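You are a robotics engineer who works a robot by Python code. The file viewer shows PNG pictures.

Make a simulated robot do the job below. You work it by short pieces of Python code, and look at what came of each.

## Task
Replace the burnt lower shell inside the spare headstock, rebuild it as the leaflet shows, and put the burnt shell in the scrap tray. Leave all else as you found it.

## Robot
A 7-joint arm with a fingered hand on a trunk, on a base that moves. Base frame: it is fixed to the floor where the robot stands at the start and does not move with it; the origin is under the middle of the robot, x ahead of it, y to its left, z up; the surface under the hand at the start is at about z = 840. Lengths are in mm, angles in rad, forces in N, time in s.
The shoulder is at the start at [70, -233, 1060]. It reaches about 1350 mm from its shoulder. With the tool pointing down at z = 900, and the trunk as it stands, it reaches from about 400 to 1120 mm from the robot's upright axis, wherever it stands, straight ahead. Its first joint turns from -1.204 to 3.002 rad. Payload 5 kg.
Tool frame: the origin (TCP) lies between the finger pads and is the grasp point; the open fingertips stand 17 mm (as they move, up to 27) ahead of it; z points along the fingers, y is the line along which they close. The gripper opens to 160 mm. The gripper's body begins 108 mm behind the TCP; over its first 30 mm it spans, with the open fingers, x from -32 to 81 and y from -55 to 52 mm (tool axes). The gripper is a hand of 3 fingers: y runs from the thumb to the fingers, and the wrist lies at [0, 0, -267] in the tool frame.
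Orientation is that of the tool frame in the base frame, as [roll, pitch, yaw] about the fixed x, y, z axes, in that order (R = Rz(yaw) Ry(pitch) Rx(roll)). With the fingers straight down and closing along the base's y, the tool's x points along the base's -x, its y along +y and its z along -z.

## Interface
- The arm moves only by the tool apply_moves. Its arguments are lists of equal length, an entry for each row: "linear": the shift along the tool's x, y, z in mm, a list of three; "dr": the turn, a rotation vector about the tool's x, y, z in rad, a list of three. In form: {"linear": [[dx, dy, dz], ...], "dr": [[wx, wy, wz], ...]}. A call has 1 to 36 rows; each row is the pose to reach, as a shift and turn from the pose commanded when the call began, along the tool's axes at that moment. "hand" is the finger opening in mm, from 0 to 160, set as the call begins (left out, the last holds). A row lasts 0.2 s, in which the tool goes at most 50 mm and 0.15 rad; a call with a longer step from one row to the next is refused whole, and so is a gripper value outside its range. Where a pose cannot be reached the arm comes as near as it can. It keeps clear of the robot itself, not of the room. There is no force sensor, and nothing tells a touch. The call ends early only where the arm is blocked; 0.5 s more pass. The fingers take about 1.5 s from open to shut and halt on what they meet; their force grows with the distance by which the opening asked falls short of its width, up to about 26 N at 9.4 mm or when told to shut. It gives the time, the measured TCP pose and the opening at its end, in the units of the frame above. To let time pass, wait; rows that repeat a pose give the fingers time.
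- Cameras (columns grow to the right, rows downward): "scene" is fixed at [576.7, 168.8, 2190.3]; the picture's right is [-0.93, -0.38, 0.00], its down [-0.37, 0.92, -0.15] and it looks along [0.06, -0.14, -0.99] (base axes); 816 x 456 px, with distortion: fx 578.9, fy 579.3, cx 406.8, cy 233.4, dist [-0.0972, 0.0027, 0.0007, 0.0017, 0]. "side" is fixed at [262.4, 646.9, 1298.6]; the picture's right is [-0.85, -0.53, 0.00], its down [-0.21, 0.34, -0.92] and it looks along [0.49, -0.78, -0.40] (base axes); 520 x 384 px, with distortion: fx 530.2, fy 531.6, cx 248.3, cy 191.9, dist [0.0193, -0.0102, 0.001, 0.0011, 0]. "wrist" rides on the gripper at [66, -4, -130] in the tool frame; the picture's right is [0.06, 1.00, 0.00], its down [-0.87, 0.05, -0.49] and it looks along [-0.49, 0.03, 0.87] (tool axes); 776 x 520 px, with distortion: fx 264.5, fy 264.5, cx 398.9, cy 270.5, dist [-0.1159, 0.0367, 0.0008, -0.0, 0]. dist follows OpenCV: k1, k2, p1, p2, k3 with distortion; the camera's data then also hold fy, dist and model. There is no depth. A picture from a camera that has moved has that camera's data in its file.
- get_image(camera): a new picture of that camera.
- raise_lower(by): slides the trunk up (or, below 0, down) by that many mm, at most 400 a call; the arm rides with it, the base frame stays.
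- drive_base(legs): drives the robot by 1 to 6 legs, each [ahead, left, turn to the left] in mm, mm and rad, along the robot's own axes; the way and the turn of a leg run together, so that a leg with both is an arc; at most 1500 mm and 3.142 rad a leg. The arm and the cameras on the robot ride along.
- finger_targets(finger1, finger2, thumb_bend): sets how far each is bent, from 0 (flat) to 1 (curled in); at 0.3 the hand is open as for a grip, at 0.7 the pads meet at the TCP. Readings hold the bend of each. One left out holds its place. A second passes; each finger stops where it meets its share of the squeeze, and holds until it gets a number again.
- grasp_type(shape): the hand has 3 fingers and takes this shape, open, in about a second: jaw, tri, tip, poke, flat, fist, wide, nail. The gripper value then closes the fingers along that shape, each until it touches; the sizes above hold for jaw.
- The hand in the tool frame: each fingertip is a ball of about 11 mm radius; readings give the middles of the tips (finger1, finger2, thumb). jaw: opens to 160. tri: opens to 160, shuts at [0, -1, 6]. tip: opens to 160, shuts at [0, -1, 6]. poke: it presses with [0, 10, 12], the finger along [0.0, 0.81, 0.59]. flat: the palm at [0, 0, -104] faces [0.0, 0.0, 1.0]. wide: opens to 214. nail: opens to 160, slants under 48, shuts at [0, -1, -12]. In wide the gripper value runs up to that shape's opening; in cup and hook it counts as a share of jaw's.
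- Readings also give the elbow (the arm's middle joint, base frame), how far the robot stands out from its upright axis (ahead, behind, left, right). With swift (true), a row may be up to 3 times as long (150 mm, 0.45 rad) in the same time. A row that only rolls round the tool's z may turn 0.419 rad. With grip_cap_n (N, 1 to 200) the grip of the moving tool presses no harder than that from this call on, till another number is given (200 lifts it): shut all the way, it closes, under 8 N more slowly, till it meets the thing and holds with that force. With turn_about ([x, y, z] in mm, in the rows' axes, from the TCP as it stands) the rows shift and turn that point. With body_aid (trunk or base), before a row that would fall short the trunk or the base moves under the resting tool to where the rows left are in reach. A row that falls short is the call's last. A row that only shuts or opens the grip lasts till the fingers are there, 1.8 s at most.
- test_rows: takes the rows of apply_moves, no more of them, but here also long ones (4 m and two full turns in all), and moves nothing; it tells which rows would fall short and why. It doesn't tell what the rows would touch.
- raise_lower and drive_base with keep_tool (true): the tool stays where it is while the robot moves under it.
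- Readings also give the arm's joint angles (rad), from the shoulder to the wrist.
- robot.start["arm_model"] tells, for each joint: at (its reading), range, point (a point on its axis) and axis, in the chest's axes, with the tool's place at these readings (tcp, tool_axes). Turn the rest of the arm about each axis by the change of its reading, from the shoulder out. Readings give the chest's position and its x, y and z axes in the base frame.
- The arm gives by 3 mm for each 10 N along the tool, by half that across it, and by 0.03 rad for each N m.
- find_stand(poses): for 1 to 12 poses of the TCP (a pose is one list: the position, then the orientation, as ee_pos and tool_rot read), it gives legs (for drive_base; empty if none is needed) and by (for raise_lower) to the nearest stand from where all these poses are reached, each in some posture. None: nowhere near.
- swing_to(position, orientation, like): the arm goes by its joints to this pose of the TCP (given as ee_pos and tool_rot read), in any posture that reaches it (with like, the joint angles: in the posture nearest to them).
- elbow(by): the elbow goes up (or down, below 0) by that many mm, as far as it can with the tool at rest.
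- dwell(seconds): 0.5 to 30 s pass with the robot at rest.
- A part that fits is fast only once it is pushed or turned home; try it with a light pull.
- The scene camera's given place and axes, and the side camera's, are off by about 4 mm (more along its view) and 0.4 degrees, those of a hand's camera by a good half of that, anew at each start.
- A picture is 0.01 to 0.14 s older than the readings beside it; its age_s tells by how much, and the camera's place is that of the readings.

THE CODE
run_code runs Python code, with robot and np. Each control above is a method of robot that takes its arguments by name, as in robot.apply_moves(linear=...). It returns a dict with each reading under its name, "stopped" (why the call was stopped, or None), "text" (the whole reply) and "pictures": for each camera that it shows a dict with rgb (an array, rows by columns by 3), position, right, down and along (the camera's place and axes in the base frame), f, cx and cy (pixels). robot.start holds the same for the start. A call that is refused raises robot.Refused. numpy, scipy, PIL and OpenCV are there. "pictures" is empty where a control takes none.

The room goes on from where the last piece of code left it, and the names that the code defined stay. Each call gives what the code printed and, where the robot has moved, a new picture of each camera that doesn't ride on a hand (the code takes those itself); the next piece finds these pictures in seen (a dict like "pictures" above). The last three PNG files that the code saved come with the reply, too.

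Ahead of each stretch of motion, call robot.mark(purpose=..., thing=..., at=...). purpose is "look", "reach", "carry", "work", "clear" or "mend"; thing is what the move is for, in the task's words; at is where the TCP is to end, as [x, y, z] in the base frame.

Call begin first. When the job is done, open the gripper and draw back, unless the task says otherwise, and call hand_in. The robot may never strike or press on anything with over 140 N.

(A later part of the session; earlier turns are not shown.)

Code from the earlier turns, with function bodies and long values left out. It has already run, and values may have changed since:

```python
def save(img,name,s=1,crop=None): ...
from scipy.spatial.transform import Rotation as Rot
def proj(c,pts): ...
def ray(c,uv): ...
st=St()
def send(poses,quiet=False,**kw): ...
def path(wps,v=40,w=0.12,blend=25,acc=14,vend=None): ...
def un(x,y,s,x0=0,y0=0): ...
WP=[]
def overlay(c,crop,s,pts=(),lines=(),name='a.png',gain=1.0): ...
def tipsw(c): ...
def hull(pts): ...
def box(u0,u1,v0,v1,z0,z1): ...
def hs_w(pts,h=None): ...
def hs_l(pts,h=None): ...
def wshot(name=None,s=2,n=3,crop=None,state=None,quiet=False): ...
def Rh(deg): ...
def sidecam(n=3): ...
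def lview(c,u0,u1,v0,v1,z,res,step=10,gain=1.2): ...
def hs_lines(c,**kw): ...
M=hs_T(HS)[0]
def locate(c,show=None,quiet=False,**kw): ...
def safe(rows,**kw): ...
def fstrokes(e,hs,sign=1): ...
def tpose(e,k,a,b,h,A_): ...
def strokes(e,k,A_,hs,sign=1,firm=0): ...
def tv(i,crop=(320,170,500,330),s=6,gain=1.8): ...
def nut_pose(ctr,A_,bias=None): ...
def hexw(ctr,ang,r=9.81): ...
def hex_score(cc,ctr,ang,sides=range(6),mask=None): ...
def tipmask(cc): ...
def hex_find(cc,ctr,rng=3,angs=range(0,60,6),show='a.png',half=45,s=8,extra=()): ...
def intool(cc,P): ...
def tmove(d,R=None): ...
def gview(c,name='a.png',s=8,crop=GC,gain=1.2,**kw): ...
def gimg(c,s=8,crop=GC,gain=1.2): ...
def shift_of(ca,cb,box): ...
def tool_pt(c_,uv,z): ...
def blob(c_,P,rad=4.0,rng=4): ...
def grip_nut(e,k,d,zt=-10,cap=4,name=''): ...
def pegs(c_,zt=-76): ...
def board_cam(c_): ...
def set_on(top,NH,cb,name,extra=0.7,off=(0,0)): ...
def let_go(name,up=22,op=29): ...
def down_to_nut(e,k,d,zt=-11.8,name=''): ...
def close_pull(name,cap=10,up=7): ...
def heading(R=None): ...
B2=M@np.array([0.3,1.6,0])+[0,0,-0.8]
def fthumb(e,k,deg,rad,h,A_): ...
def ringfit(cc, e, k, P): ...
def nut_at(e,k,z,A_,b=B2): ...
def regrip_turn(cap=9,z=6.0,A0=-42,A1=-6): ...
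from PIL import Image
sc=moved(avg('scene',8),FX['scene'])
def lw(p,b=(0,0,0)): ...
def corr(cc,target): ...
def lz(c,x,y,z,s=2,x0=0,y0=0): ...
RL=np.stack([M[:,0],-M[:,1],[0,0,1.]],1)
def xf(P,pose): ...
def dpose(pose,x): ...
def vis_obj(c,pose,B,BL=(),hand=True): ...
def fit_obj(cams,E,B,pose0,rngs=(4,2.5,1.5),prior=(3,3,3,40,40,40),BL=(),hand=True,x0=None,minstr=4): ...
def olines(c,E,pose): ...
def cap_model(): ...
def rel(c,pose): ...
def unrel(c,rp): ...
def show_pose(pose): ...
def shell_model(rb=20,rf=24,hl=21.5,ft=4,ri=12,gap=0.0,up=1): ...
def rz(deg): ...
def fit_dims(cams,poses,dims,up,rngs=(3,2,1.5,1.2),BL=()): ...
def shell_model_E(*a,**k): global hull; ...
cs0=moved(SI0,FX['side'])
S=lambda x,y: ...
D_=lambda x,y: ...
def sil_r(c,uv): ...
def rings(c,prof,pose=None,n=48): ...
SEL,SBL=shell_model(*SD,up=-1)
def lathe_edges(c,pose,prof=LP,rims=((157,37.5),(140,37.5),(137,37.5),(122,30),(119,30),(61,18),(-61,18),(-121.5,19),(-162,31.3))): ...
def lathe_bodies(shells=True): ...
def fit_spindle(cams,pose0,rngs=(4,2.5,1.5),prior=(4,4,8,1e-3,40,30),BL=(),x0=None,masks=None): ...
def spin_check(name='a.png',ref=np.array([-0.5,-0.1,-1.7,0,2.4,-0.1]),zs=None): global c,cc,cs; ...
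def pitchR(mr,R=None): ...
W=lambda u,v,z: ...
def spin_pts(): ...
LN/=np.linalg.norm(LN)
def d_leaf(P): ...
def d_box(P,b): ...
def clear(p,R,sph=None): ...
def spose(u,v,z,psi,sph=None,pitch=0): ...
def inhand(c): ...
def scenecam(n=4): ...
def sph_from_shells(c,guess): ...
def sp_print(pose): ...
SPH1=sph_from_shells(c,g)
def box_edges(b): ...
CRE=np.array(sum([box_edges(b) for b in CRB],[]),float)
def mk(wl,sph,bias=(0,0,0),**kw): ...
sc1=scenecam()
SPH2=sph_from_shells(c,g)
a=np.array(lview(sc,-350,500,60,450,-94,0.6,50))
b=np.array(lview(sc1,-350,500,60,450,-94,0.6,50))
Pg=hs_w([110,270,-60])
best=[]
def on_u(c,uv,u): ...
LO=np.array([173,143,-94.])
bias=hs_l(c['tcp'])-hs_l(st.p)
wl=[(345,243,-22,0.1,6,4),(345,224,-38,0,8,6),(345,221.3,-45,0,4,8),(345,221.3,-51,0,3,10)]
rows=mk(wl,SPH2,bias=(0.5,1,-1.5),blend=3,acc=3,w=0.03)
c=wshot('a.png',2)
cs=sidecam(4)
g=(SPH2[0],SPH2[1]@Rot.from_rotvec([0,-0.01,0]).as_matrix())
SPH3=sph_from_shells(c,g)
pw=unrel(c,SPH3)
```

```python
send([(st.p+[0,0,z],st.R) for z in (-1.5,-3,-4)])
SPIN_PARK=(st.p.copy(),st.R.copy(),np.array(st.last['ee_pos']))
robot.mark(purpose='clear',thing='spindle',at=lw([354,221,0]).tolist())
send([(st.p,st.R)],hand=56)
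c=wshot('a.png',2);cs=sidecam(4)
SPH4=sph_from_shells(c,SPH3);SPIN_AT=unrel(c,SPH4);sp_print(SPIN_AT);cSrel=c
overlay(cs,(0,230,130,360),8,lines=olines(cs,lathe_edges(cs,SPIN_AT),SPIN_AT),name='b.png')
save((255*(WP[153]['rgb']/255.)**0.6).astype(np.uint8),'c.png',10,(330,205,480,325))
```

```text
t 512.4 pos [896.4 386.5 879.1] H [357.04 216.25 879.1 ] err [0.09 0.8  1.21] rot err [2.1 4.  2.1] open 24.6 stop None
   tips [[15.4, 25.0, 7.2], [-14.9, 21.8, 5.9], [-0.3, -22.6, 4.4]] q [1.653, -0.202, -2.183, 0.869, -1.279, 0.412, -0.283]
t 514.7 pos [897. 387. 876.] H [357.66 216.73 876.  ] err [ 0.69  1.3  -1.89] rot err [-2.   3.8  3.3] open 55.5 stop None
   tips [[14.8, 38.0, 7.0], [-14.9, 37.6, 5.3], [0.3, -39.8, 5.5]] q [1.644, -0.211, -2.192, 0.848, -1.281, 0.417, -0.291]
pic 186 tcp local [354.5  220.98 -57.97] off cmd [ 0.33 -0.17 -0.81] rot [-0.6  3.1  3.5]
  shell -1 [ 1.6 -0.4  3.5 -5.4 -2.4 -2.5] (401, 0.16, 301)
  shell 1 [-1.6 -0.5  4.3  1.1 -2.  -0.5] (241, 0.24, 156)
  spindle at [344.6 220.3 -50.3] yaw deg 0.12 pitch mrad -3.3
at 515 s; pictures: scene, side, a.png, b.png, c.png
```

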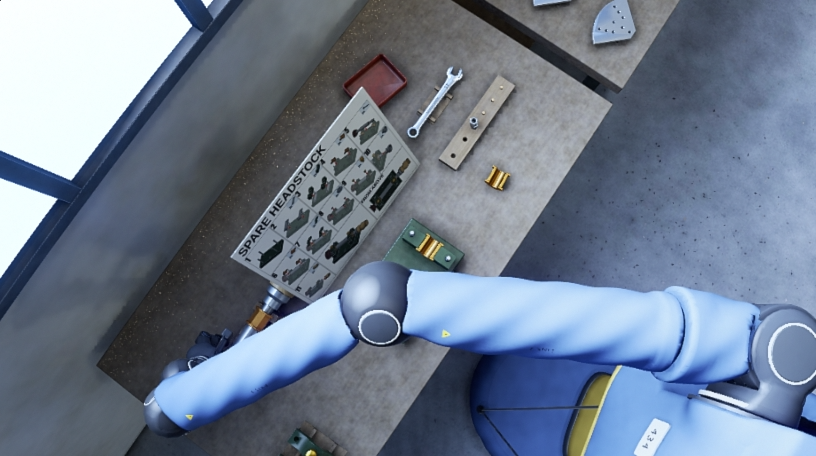

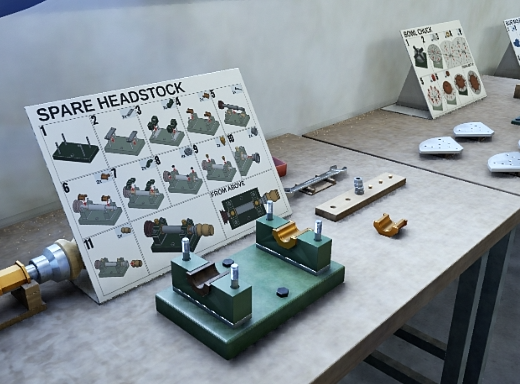

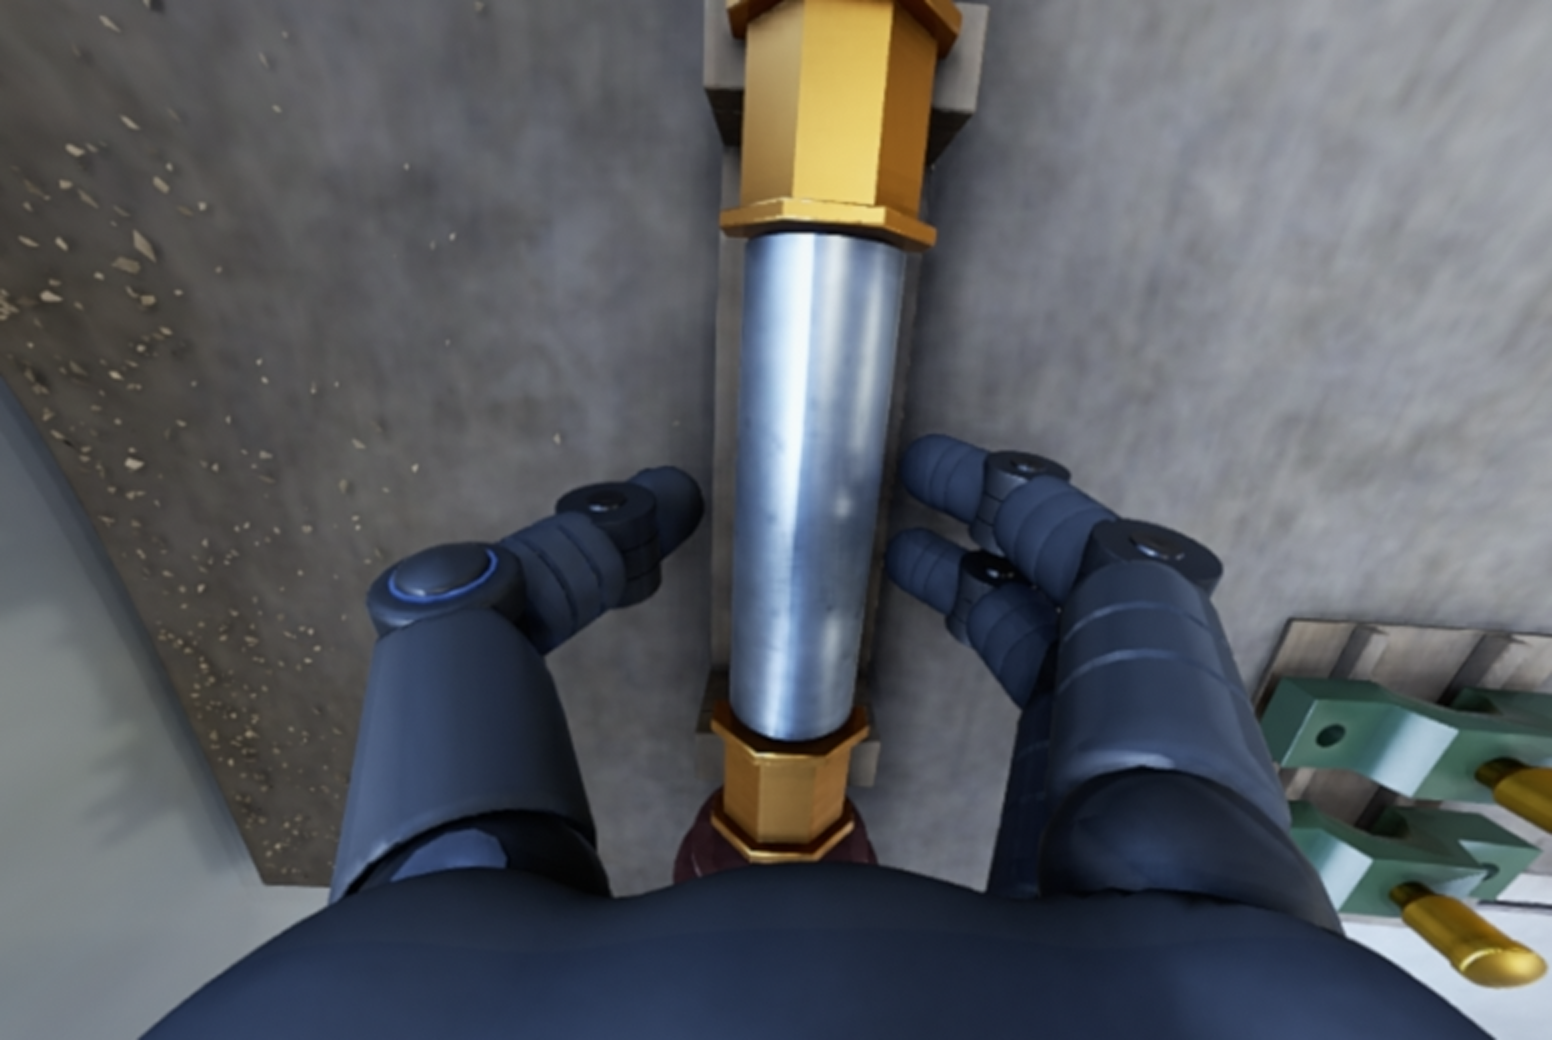

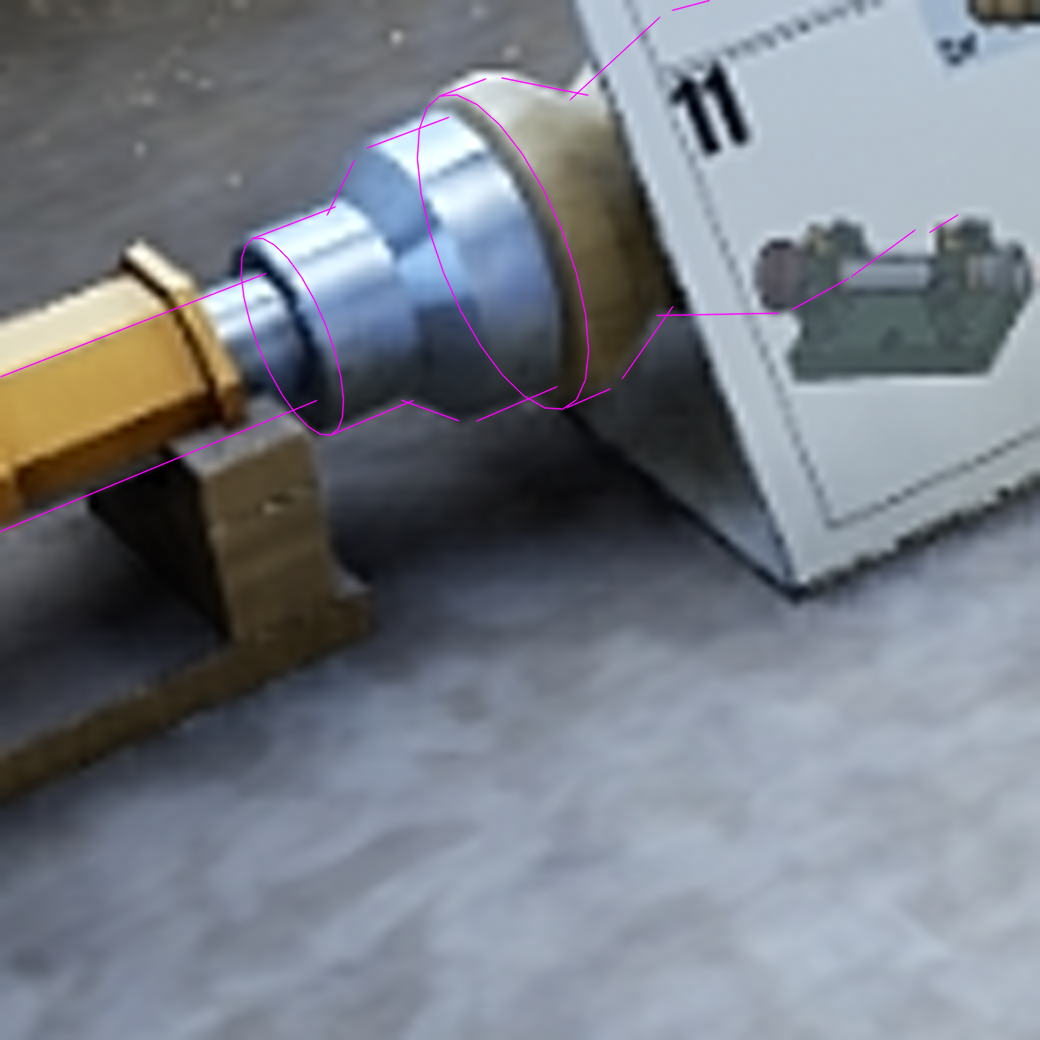

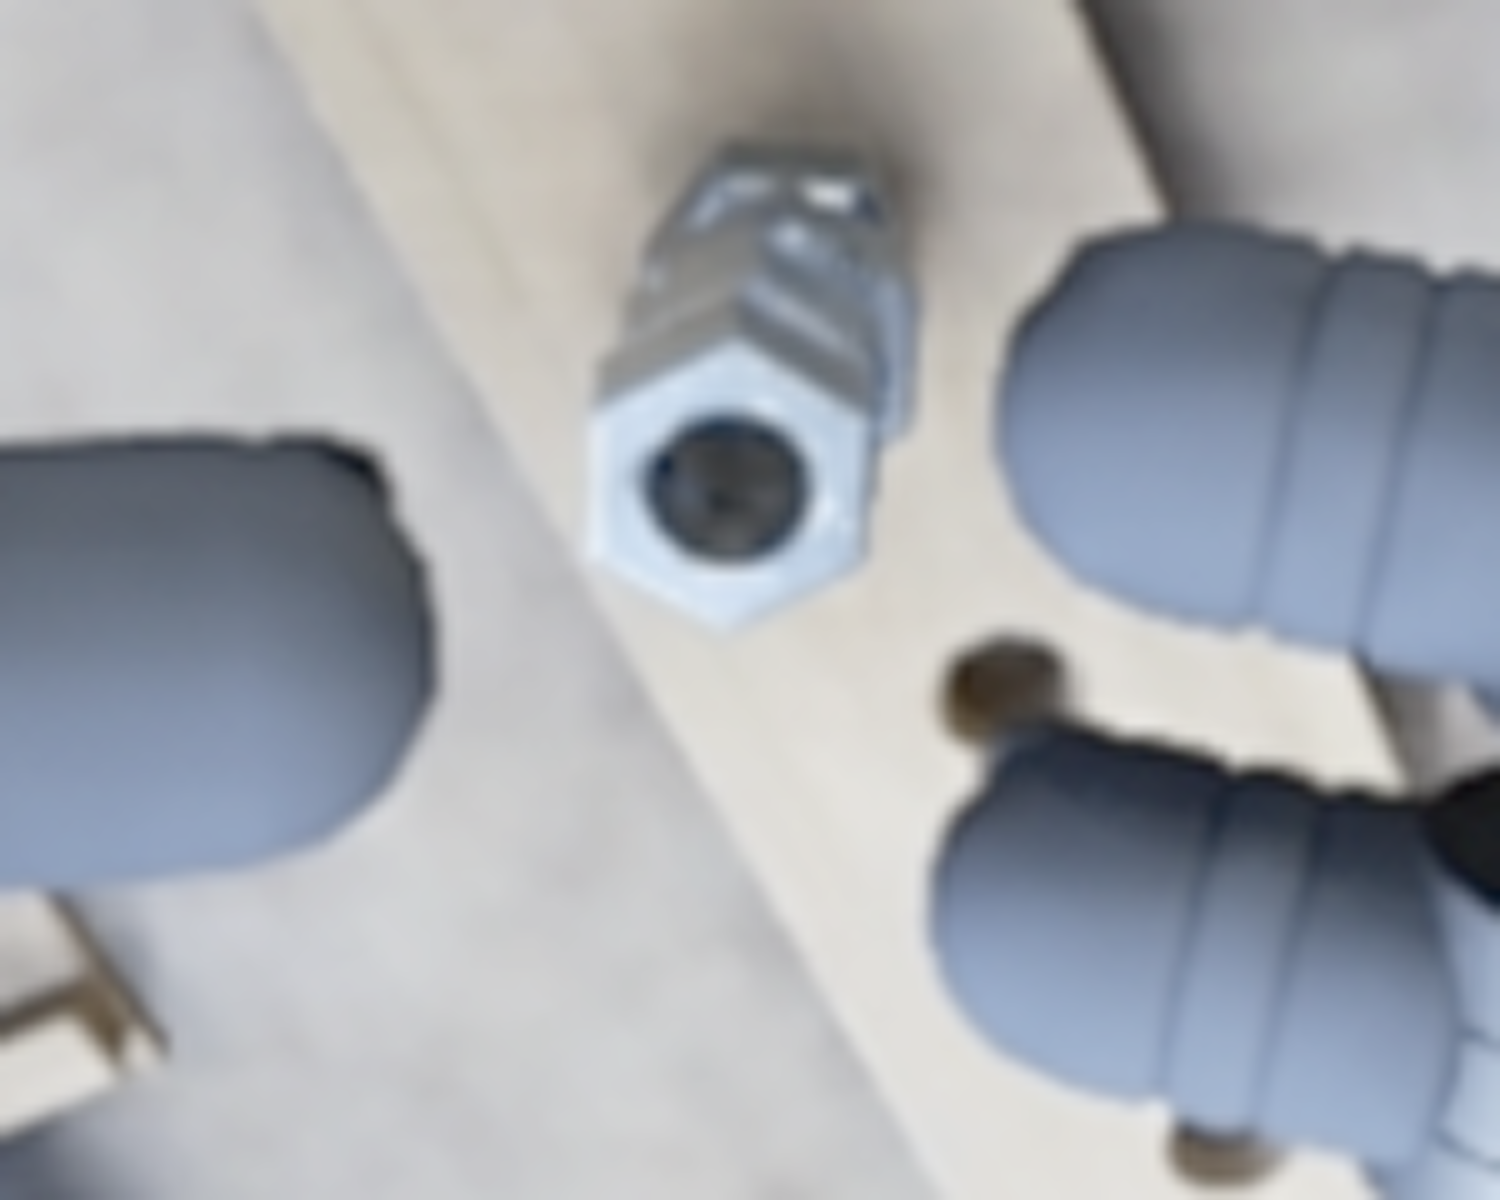

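```python
r=robot.grasp_type(shape='nail');st.last=r
robot.mark(purpose='reach',thing='burnt lower shell',at=lw([84.9,-5.5,-36]).tolist())
rows=path([(lw([360,218,0]),pitchR(-60),22),(lw([290,100,45]),Rh(62),42),(lw([110,-2,50],B2),Rh(5),42),(lw([84.9,-5.5,2],B2),Rh(0),22)],w=0.14)
safe(rows,hand=52,grip_cap_n=200)
STATE=dict(caps=(),nuts=(),spindle=False,uppers=())
c=wshot('a.png',2); cc=locate(c)
print(hs_l(cc['tcp']),heading(cc['R']),[np.round(hs_l(t),1) for t in tipsw(cc)])
BLP=[hull(box(68,101.8,k*19.5,k*62,-57,-15)) for k in(1,-1)]
psB,x,q=fit_obj(cc,SEL,SBL,(hs_w([84.9,0,-15.2]),RL),BL=BLP,prior=(2,2,1,15,15,20));print(np.round(x,1),q)
overlay(cc,(290,140,510,330),6,lines=hs_lines(cc,caps=(),nuts=())+olines(cc,SEL,psB),name='b.png')
```

```text
t 520.2 pos [619.3 171.9 937.3] H [ 87.11  -7.3  937.3 ] err [ 2.47  2.12 -0.55] rot err [ 1.6 -0.3 -0.2] open 50.8 stop None
   tips [[14.2, 36.2, -9.1], [-15.2, 36.5, -7.7], [-0.5, -37.6, -9.6]] q [1.775, 0.492, -1.993, 2.075, -1.204, 0.0, 1.761]
pic 187 tcp local [84.52 -3.43  2.27] off cmd [ 1.24  2.02 -0.53] rot [ 1.2 -0.4 -0.4]
  fit: tcp shift [-0.53  0.23  2.94] rot [-0.58 -1.54  3.66] n 256 md 0.2
[83.98 -3.2   5.21] 0.1861820855472844 [array([120.1, -17.5,  14.3]), array([120.5,  11.9,  13. ]), array([46.4, -2.6, 14.8])]
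[  0.7   1.    1.  -45.2   7.4  -4.3] (199, 0.39, 104)
at 520 s; pictures: scene, side, a.png, b.png
```

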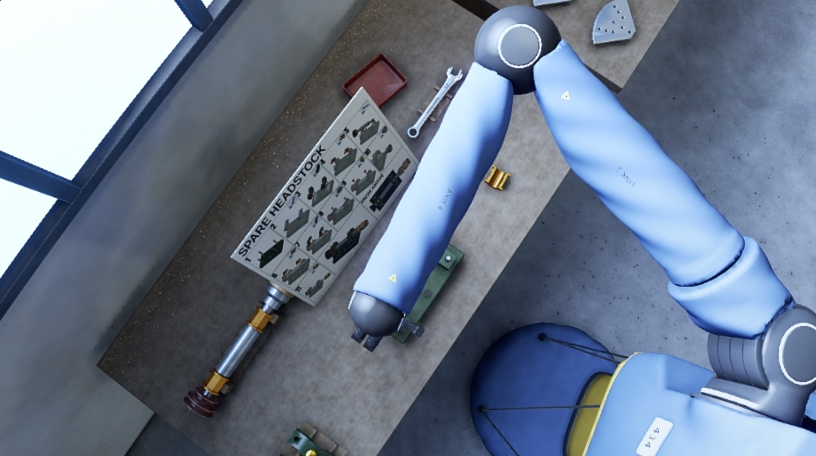

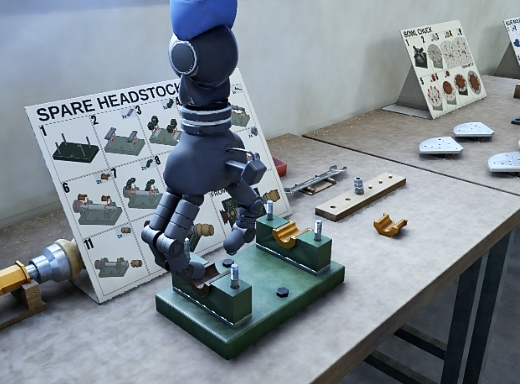

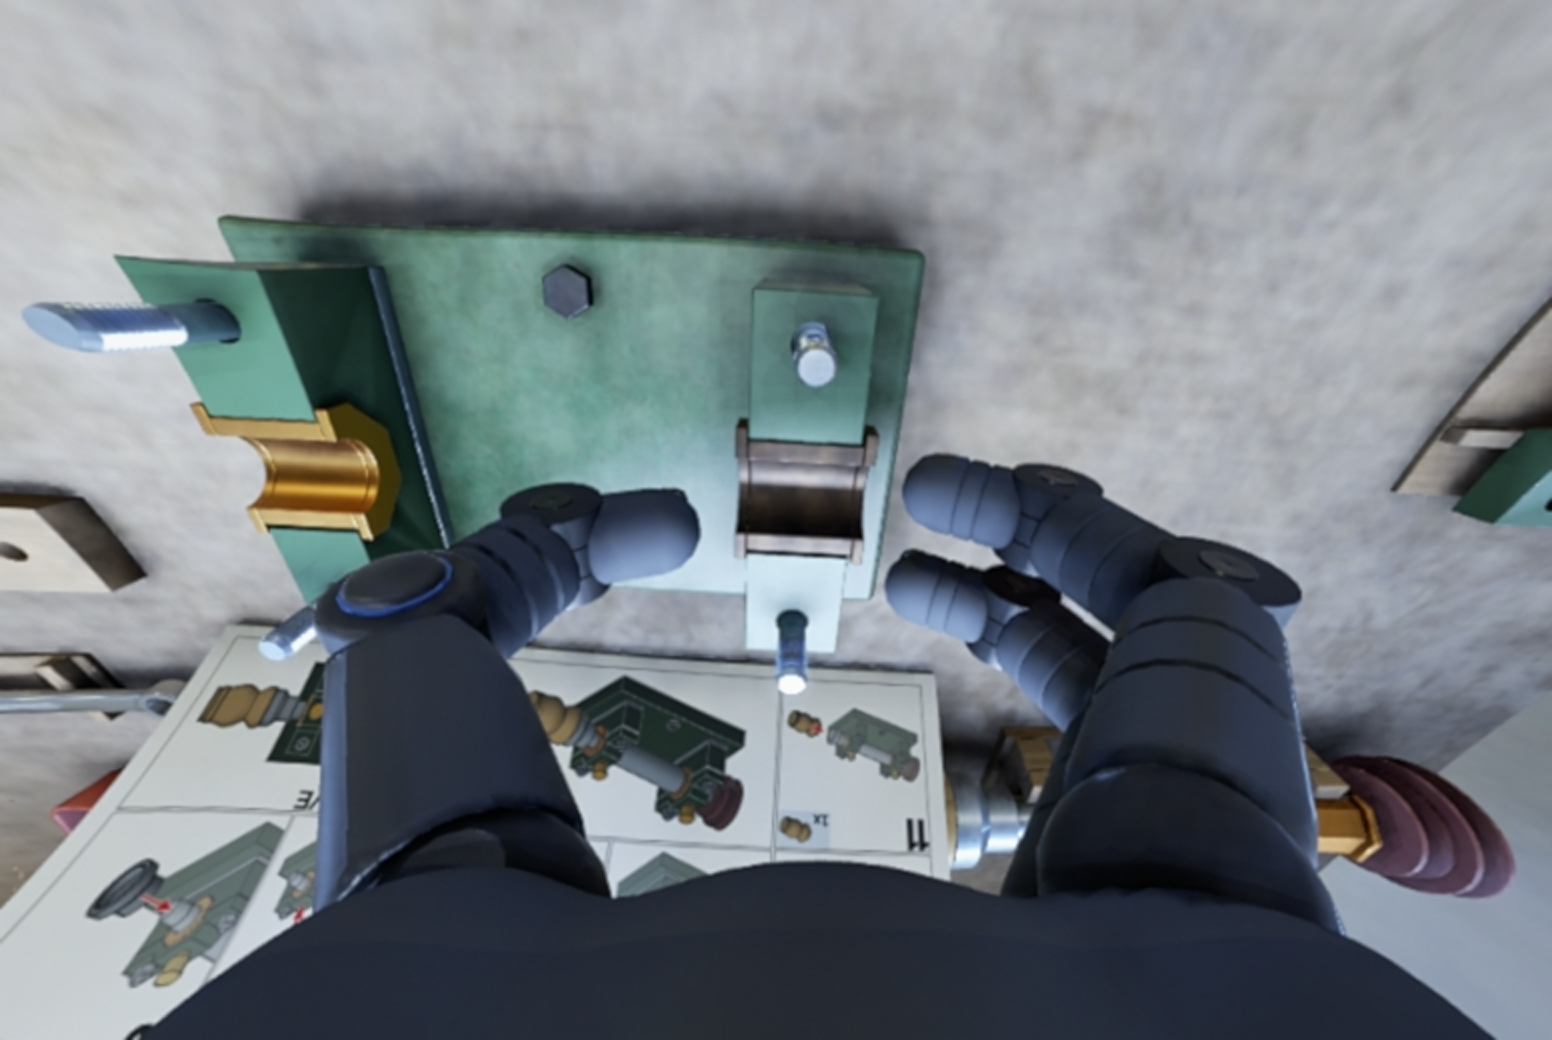

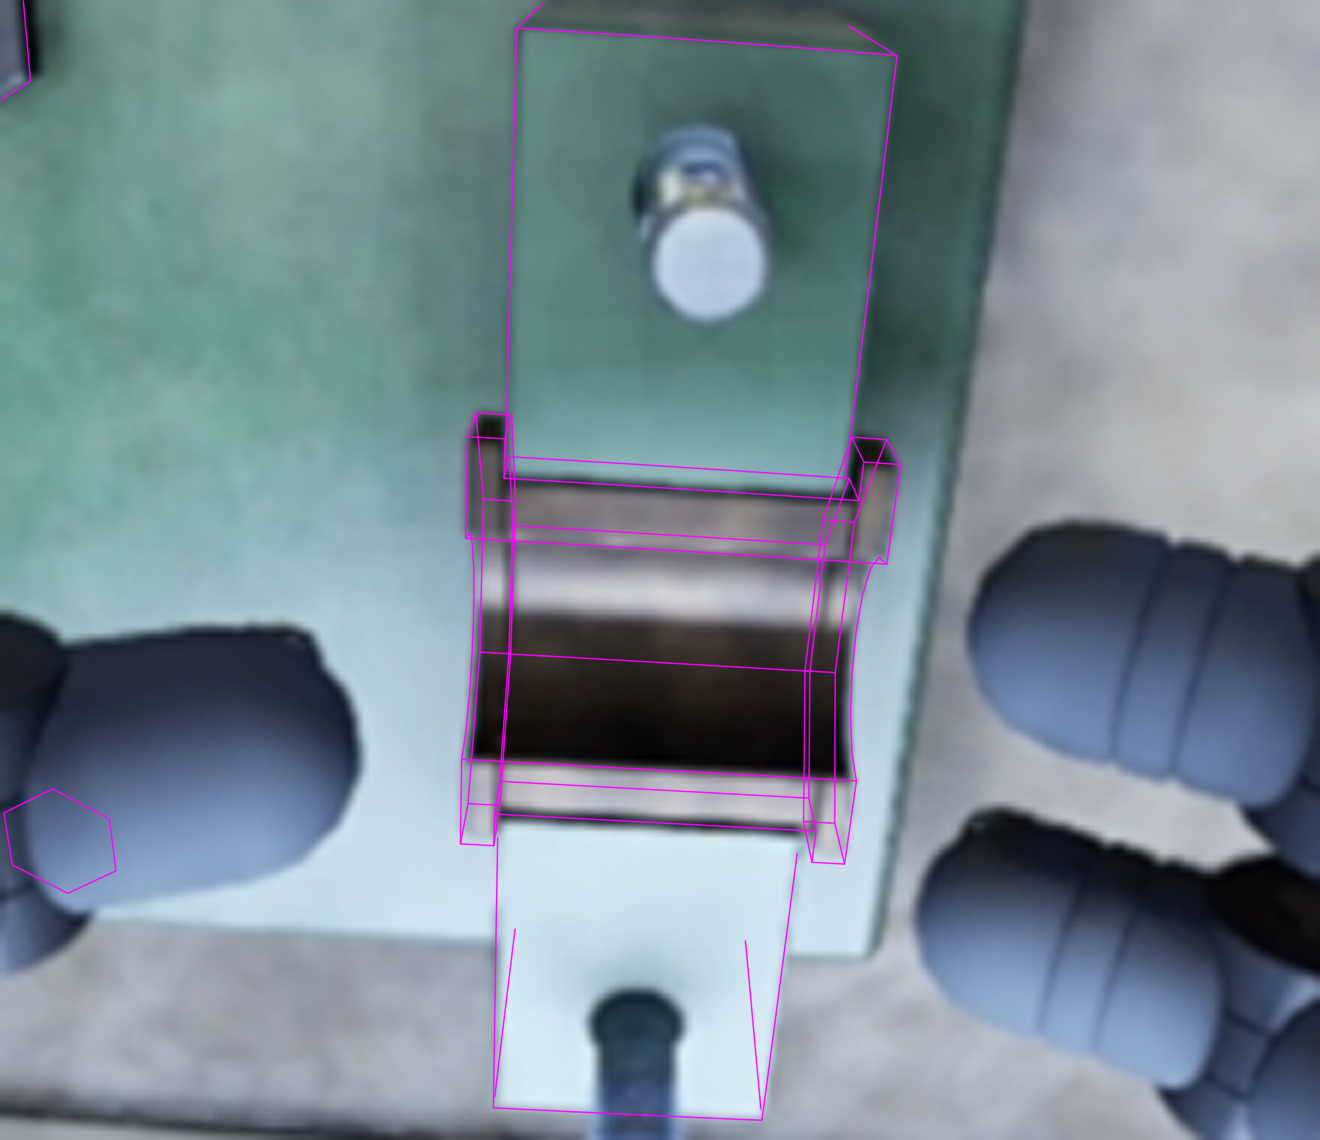

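```python
p=corr(cc,[85.6,-5.5,-36])
send(path([(p+[0,0,28],st.R,14),(p,st.R,9)],blend=4,acc=8))
c=wshot('a.png',3,crop=(200,130,600,420)); cc=locate(c)
print(hs_l(cc['tcp']),heading(cc['R']),[np.round(hs_l(t),1) for t in tipsw(cc)])
cs=sidecam(4);save(cs['rgb'],'b.png',9,(130,200,290,330))
```

```text
t 521.7 pos [615.  171.2 894.8] H [ 85.49 -11.34 894.8 ] err [ 0.07 -0.65 -1.84] rot err [ 1.6 -0.3 -0.2] open 50.8 stop None
   tips [[14.2, 36.2, -9.1], [-15.2, 36.5, -7.7], [-0.5, -37.6, -9.6]] q [1.724, 0.478, -2.025, 2.054, -1.171, -0.056, 1.749]
pic 188 tcp local [ 84.78  -6.97 -38.77] off cmd [-0.11  0.77 -0.36] rot [-0.3  0.4 -0.3]
  fit: tcp shift [0.44 0.82 2.67] rot [ 5.7   0.68 -0.61] n 249 md 0.21
[ 85.22  -6.15 -36.09] -0.05093608230359129 [array([121.4, -20.3, -26.8]), array([121.7,   9.1, -28.2]), array([ 47.6,  -5.7, -26.7])]
at 522 s; pictures: scene, side, a.png, b.png
```

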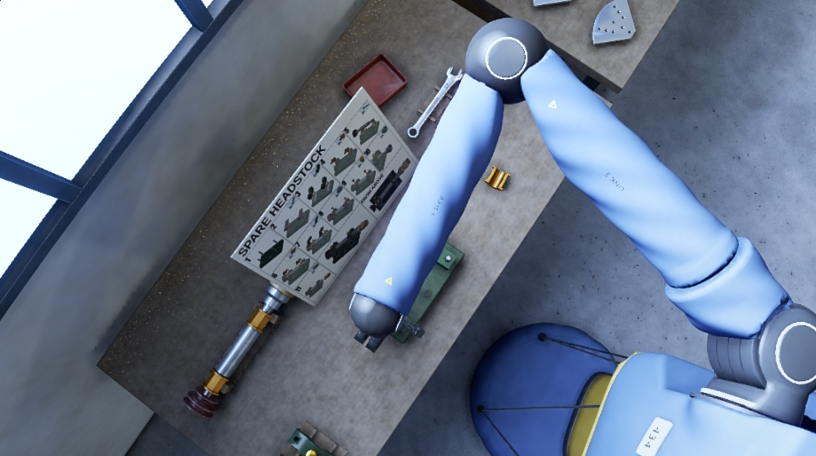

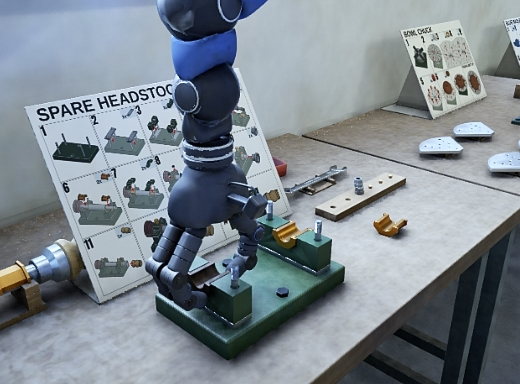

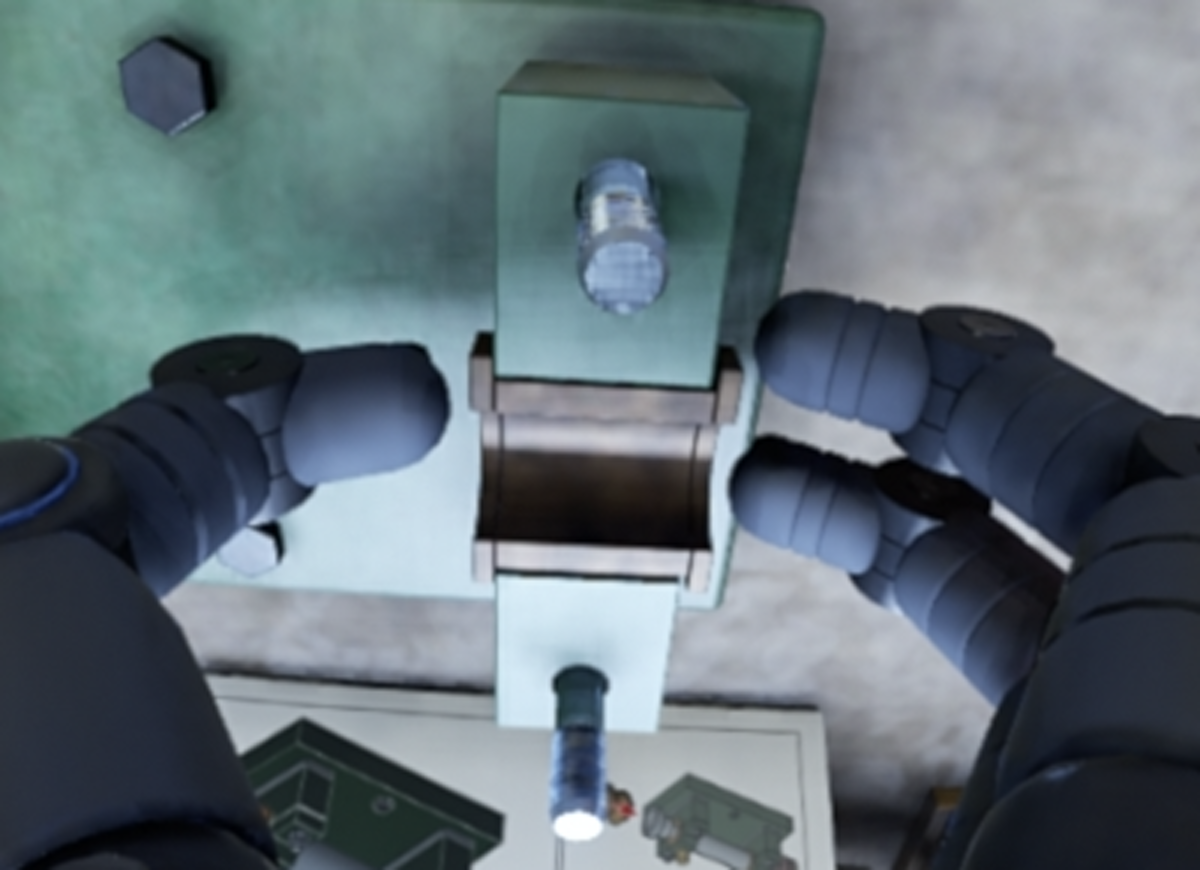

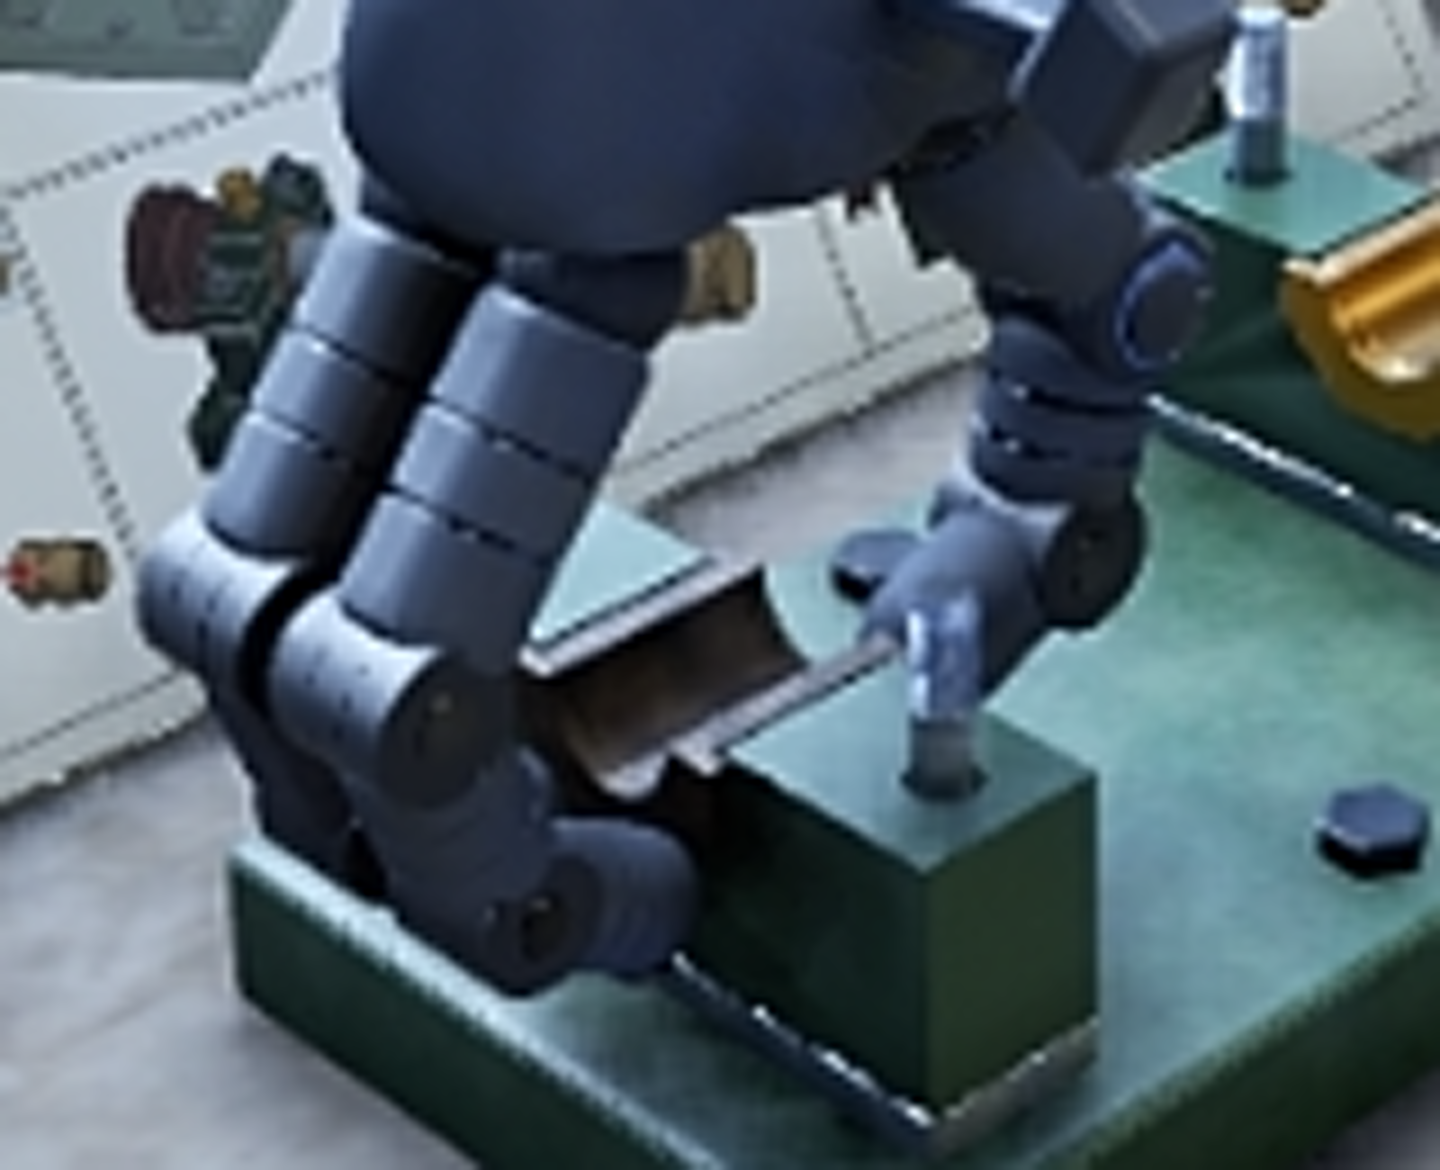

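```python
robot.mark(purpose='carry',thing='burnt lower shell',at=lw([-235,-105,-92]).tolist())
send([(st.p,st.R)]*3,hand=0,grip_cap_n=12)
BURNT_PICK=(st.p.copy(),st.R.copy(),np.array(st.last['ee_pos']))
c=wshot(quiet=True); cc=locate(c);print(hs_l(cc['tcp']),[np.round(hs_l(t),1) for t in tipsw(cc)])
rp0=rel(cc,(hs_w([85.4,0,-15.2]),RL))
send([(st.p+[0,0,z],st.R) for z in (1.5,4,8,13,19,25,28)])
c=wshot('a.png',3,crop=(200,130,600,420)); cc=locate(c)
ps,x,q=fit_obj(cc,SEL,SBL,unrel(cc,rp0),prior=(2,2,3,100,100,40),rngs=(5,3,2,1.5));print(np.round(x,1),q,show_pose(ps))
overlay(cc,(320,190,490,340),8,lines=olines(cc,SEL,ps),name='c.png')
cs=sidecam(4);save(cs['rgb'],'b.png',9,(130,200,290,330))
```

```text
t 523.0 pos [615.5 171.1 894.5] H [ 85.5  -10.83 894.5 ] err [ 0.57 -0.75 -2.14] rot err [ 1.6 -0.3 -0.2] open 38.9 stop None
   tips [[15.7, 30.0, -11.9], [-14.6, 29.7, -12.0], [-0.5, -30.8, -13.0]] q [1.724, 0.478, -2.025, 2.054, -1.171, -0.058, 1.747]
  fit: tcp shift [-0.1  -0.11  2.1 ] rot [ 2.   -1.16  4.51] n 304 md 0.2
[ 84.68  -6.67 -36.92] [array([114.6, -22.5, -24.9]), array([114.4,   7.8, -24.8]), array([ 53.8,  -6.1, -24. ])]
t 524.7 pos [614.9 171.7 922.5] H [ 85.95 -11.55 922.5 ] err [-0.03 -0.15 -2.14] rot err [ 1.6 -0.3 -0.2] open 37.7 stop None
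   tips [[15.3, 29.6, -12.1], [-15.6, 29.3, -11.6], [-0.5, -30.8, -13.0]] q [1.765, 0.485, -2.009, 2.075, -1.189, -0.019, 1.765]
pic 190 tcp local [ 83.8   -6.31 -12.  ] off cmd [-1.09  1.43 -1.59] rot [-0.4  0.9 -0. ]
  fit: tcp shift [ 1.13 -0.75  2.43] rot [ 0.82 -2.29  2.84] n 290 md 0.21
[-0.5  0.9  2.  19.6  0.5  6.3] (248, 0.22, 161) (array([85.2 , -1.33, 14.17]), array([1.11, 0.15, 0.28]))
at 525 s; pictures: scene, side, a.png, c.png, b.png
```

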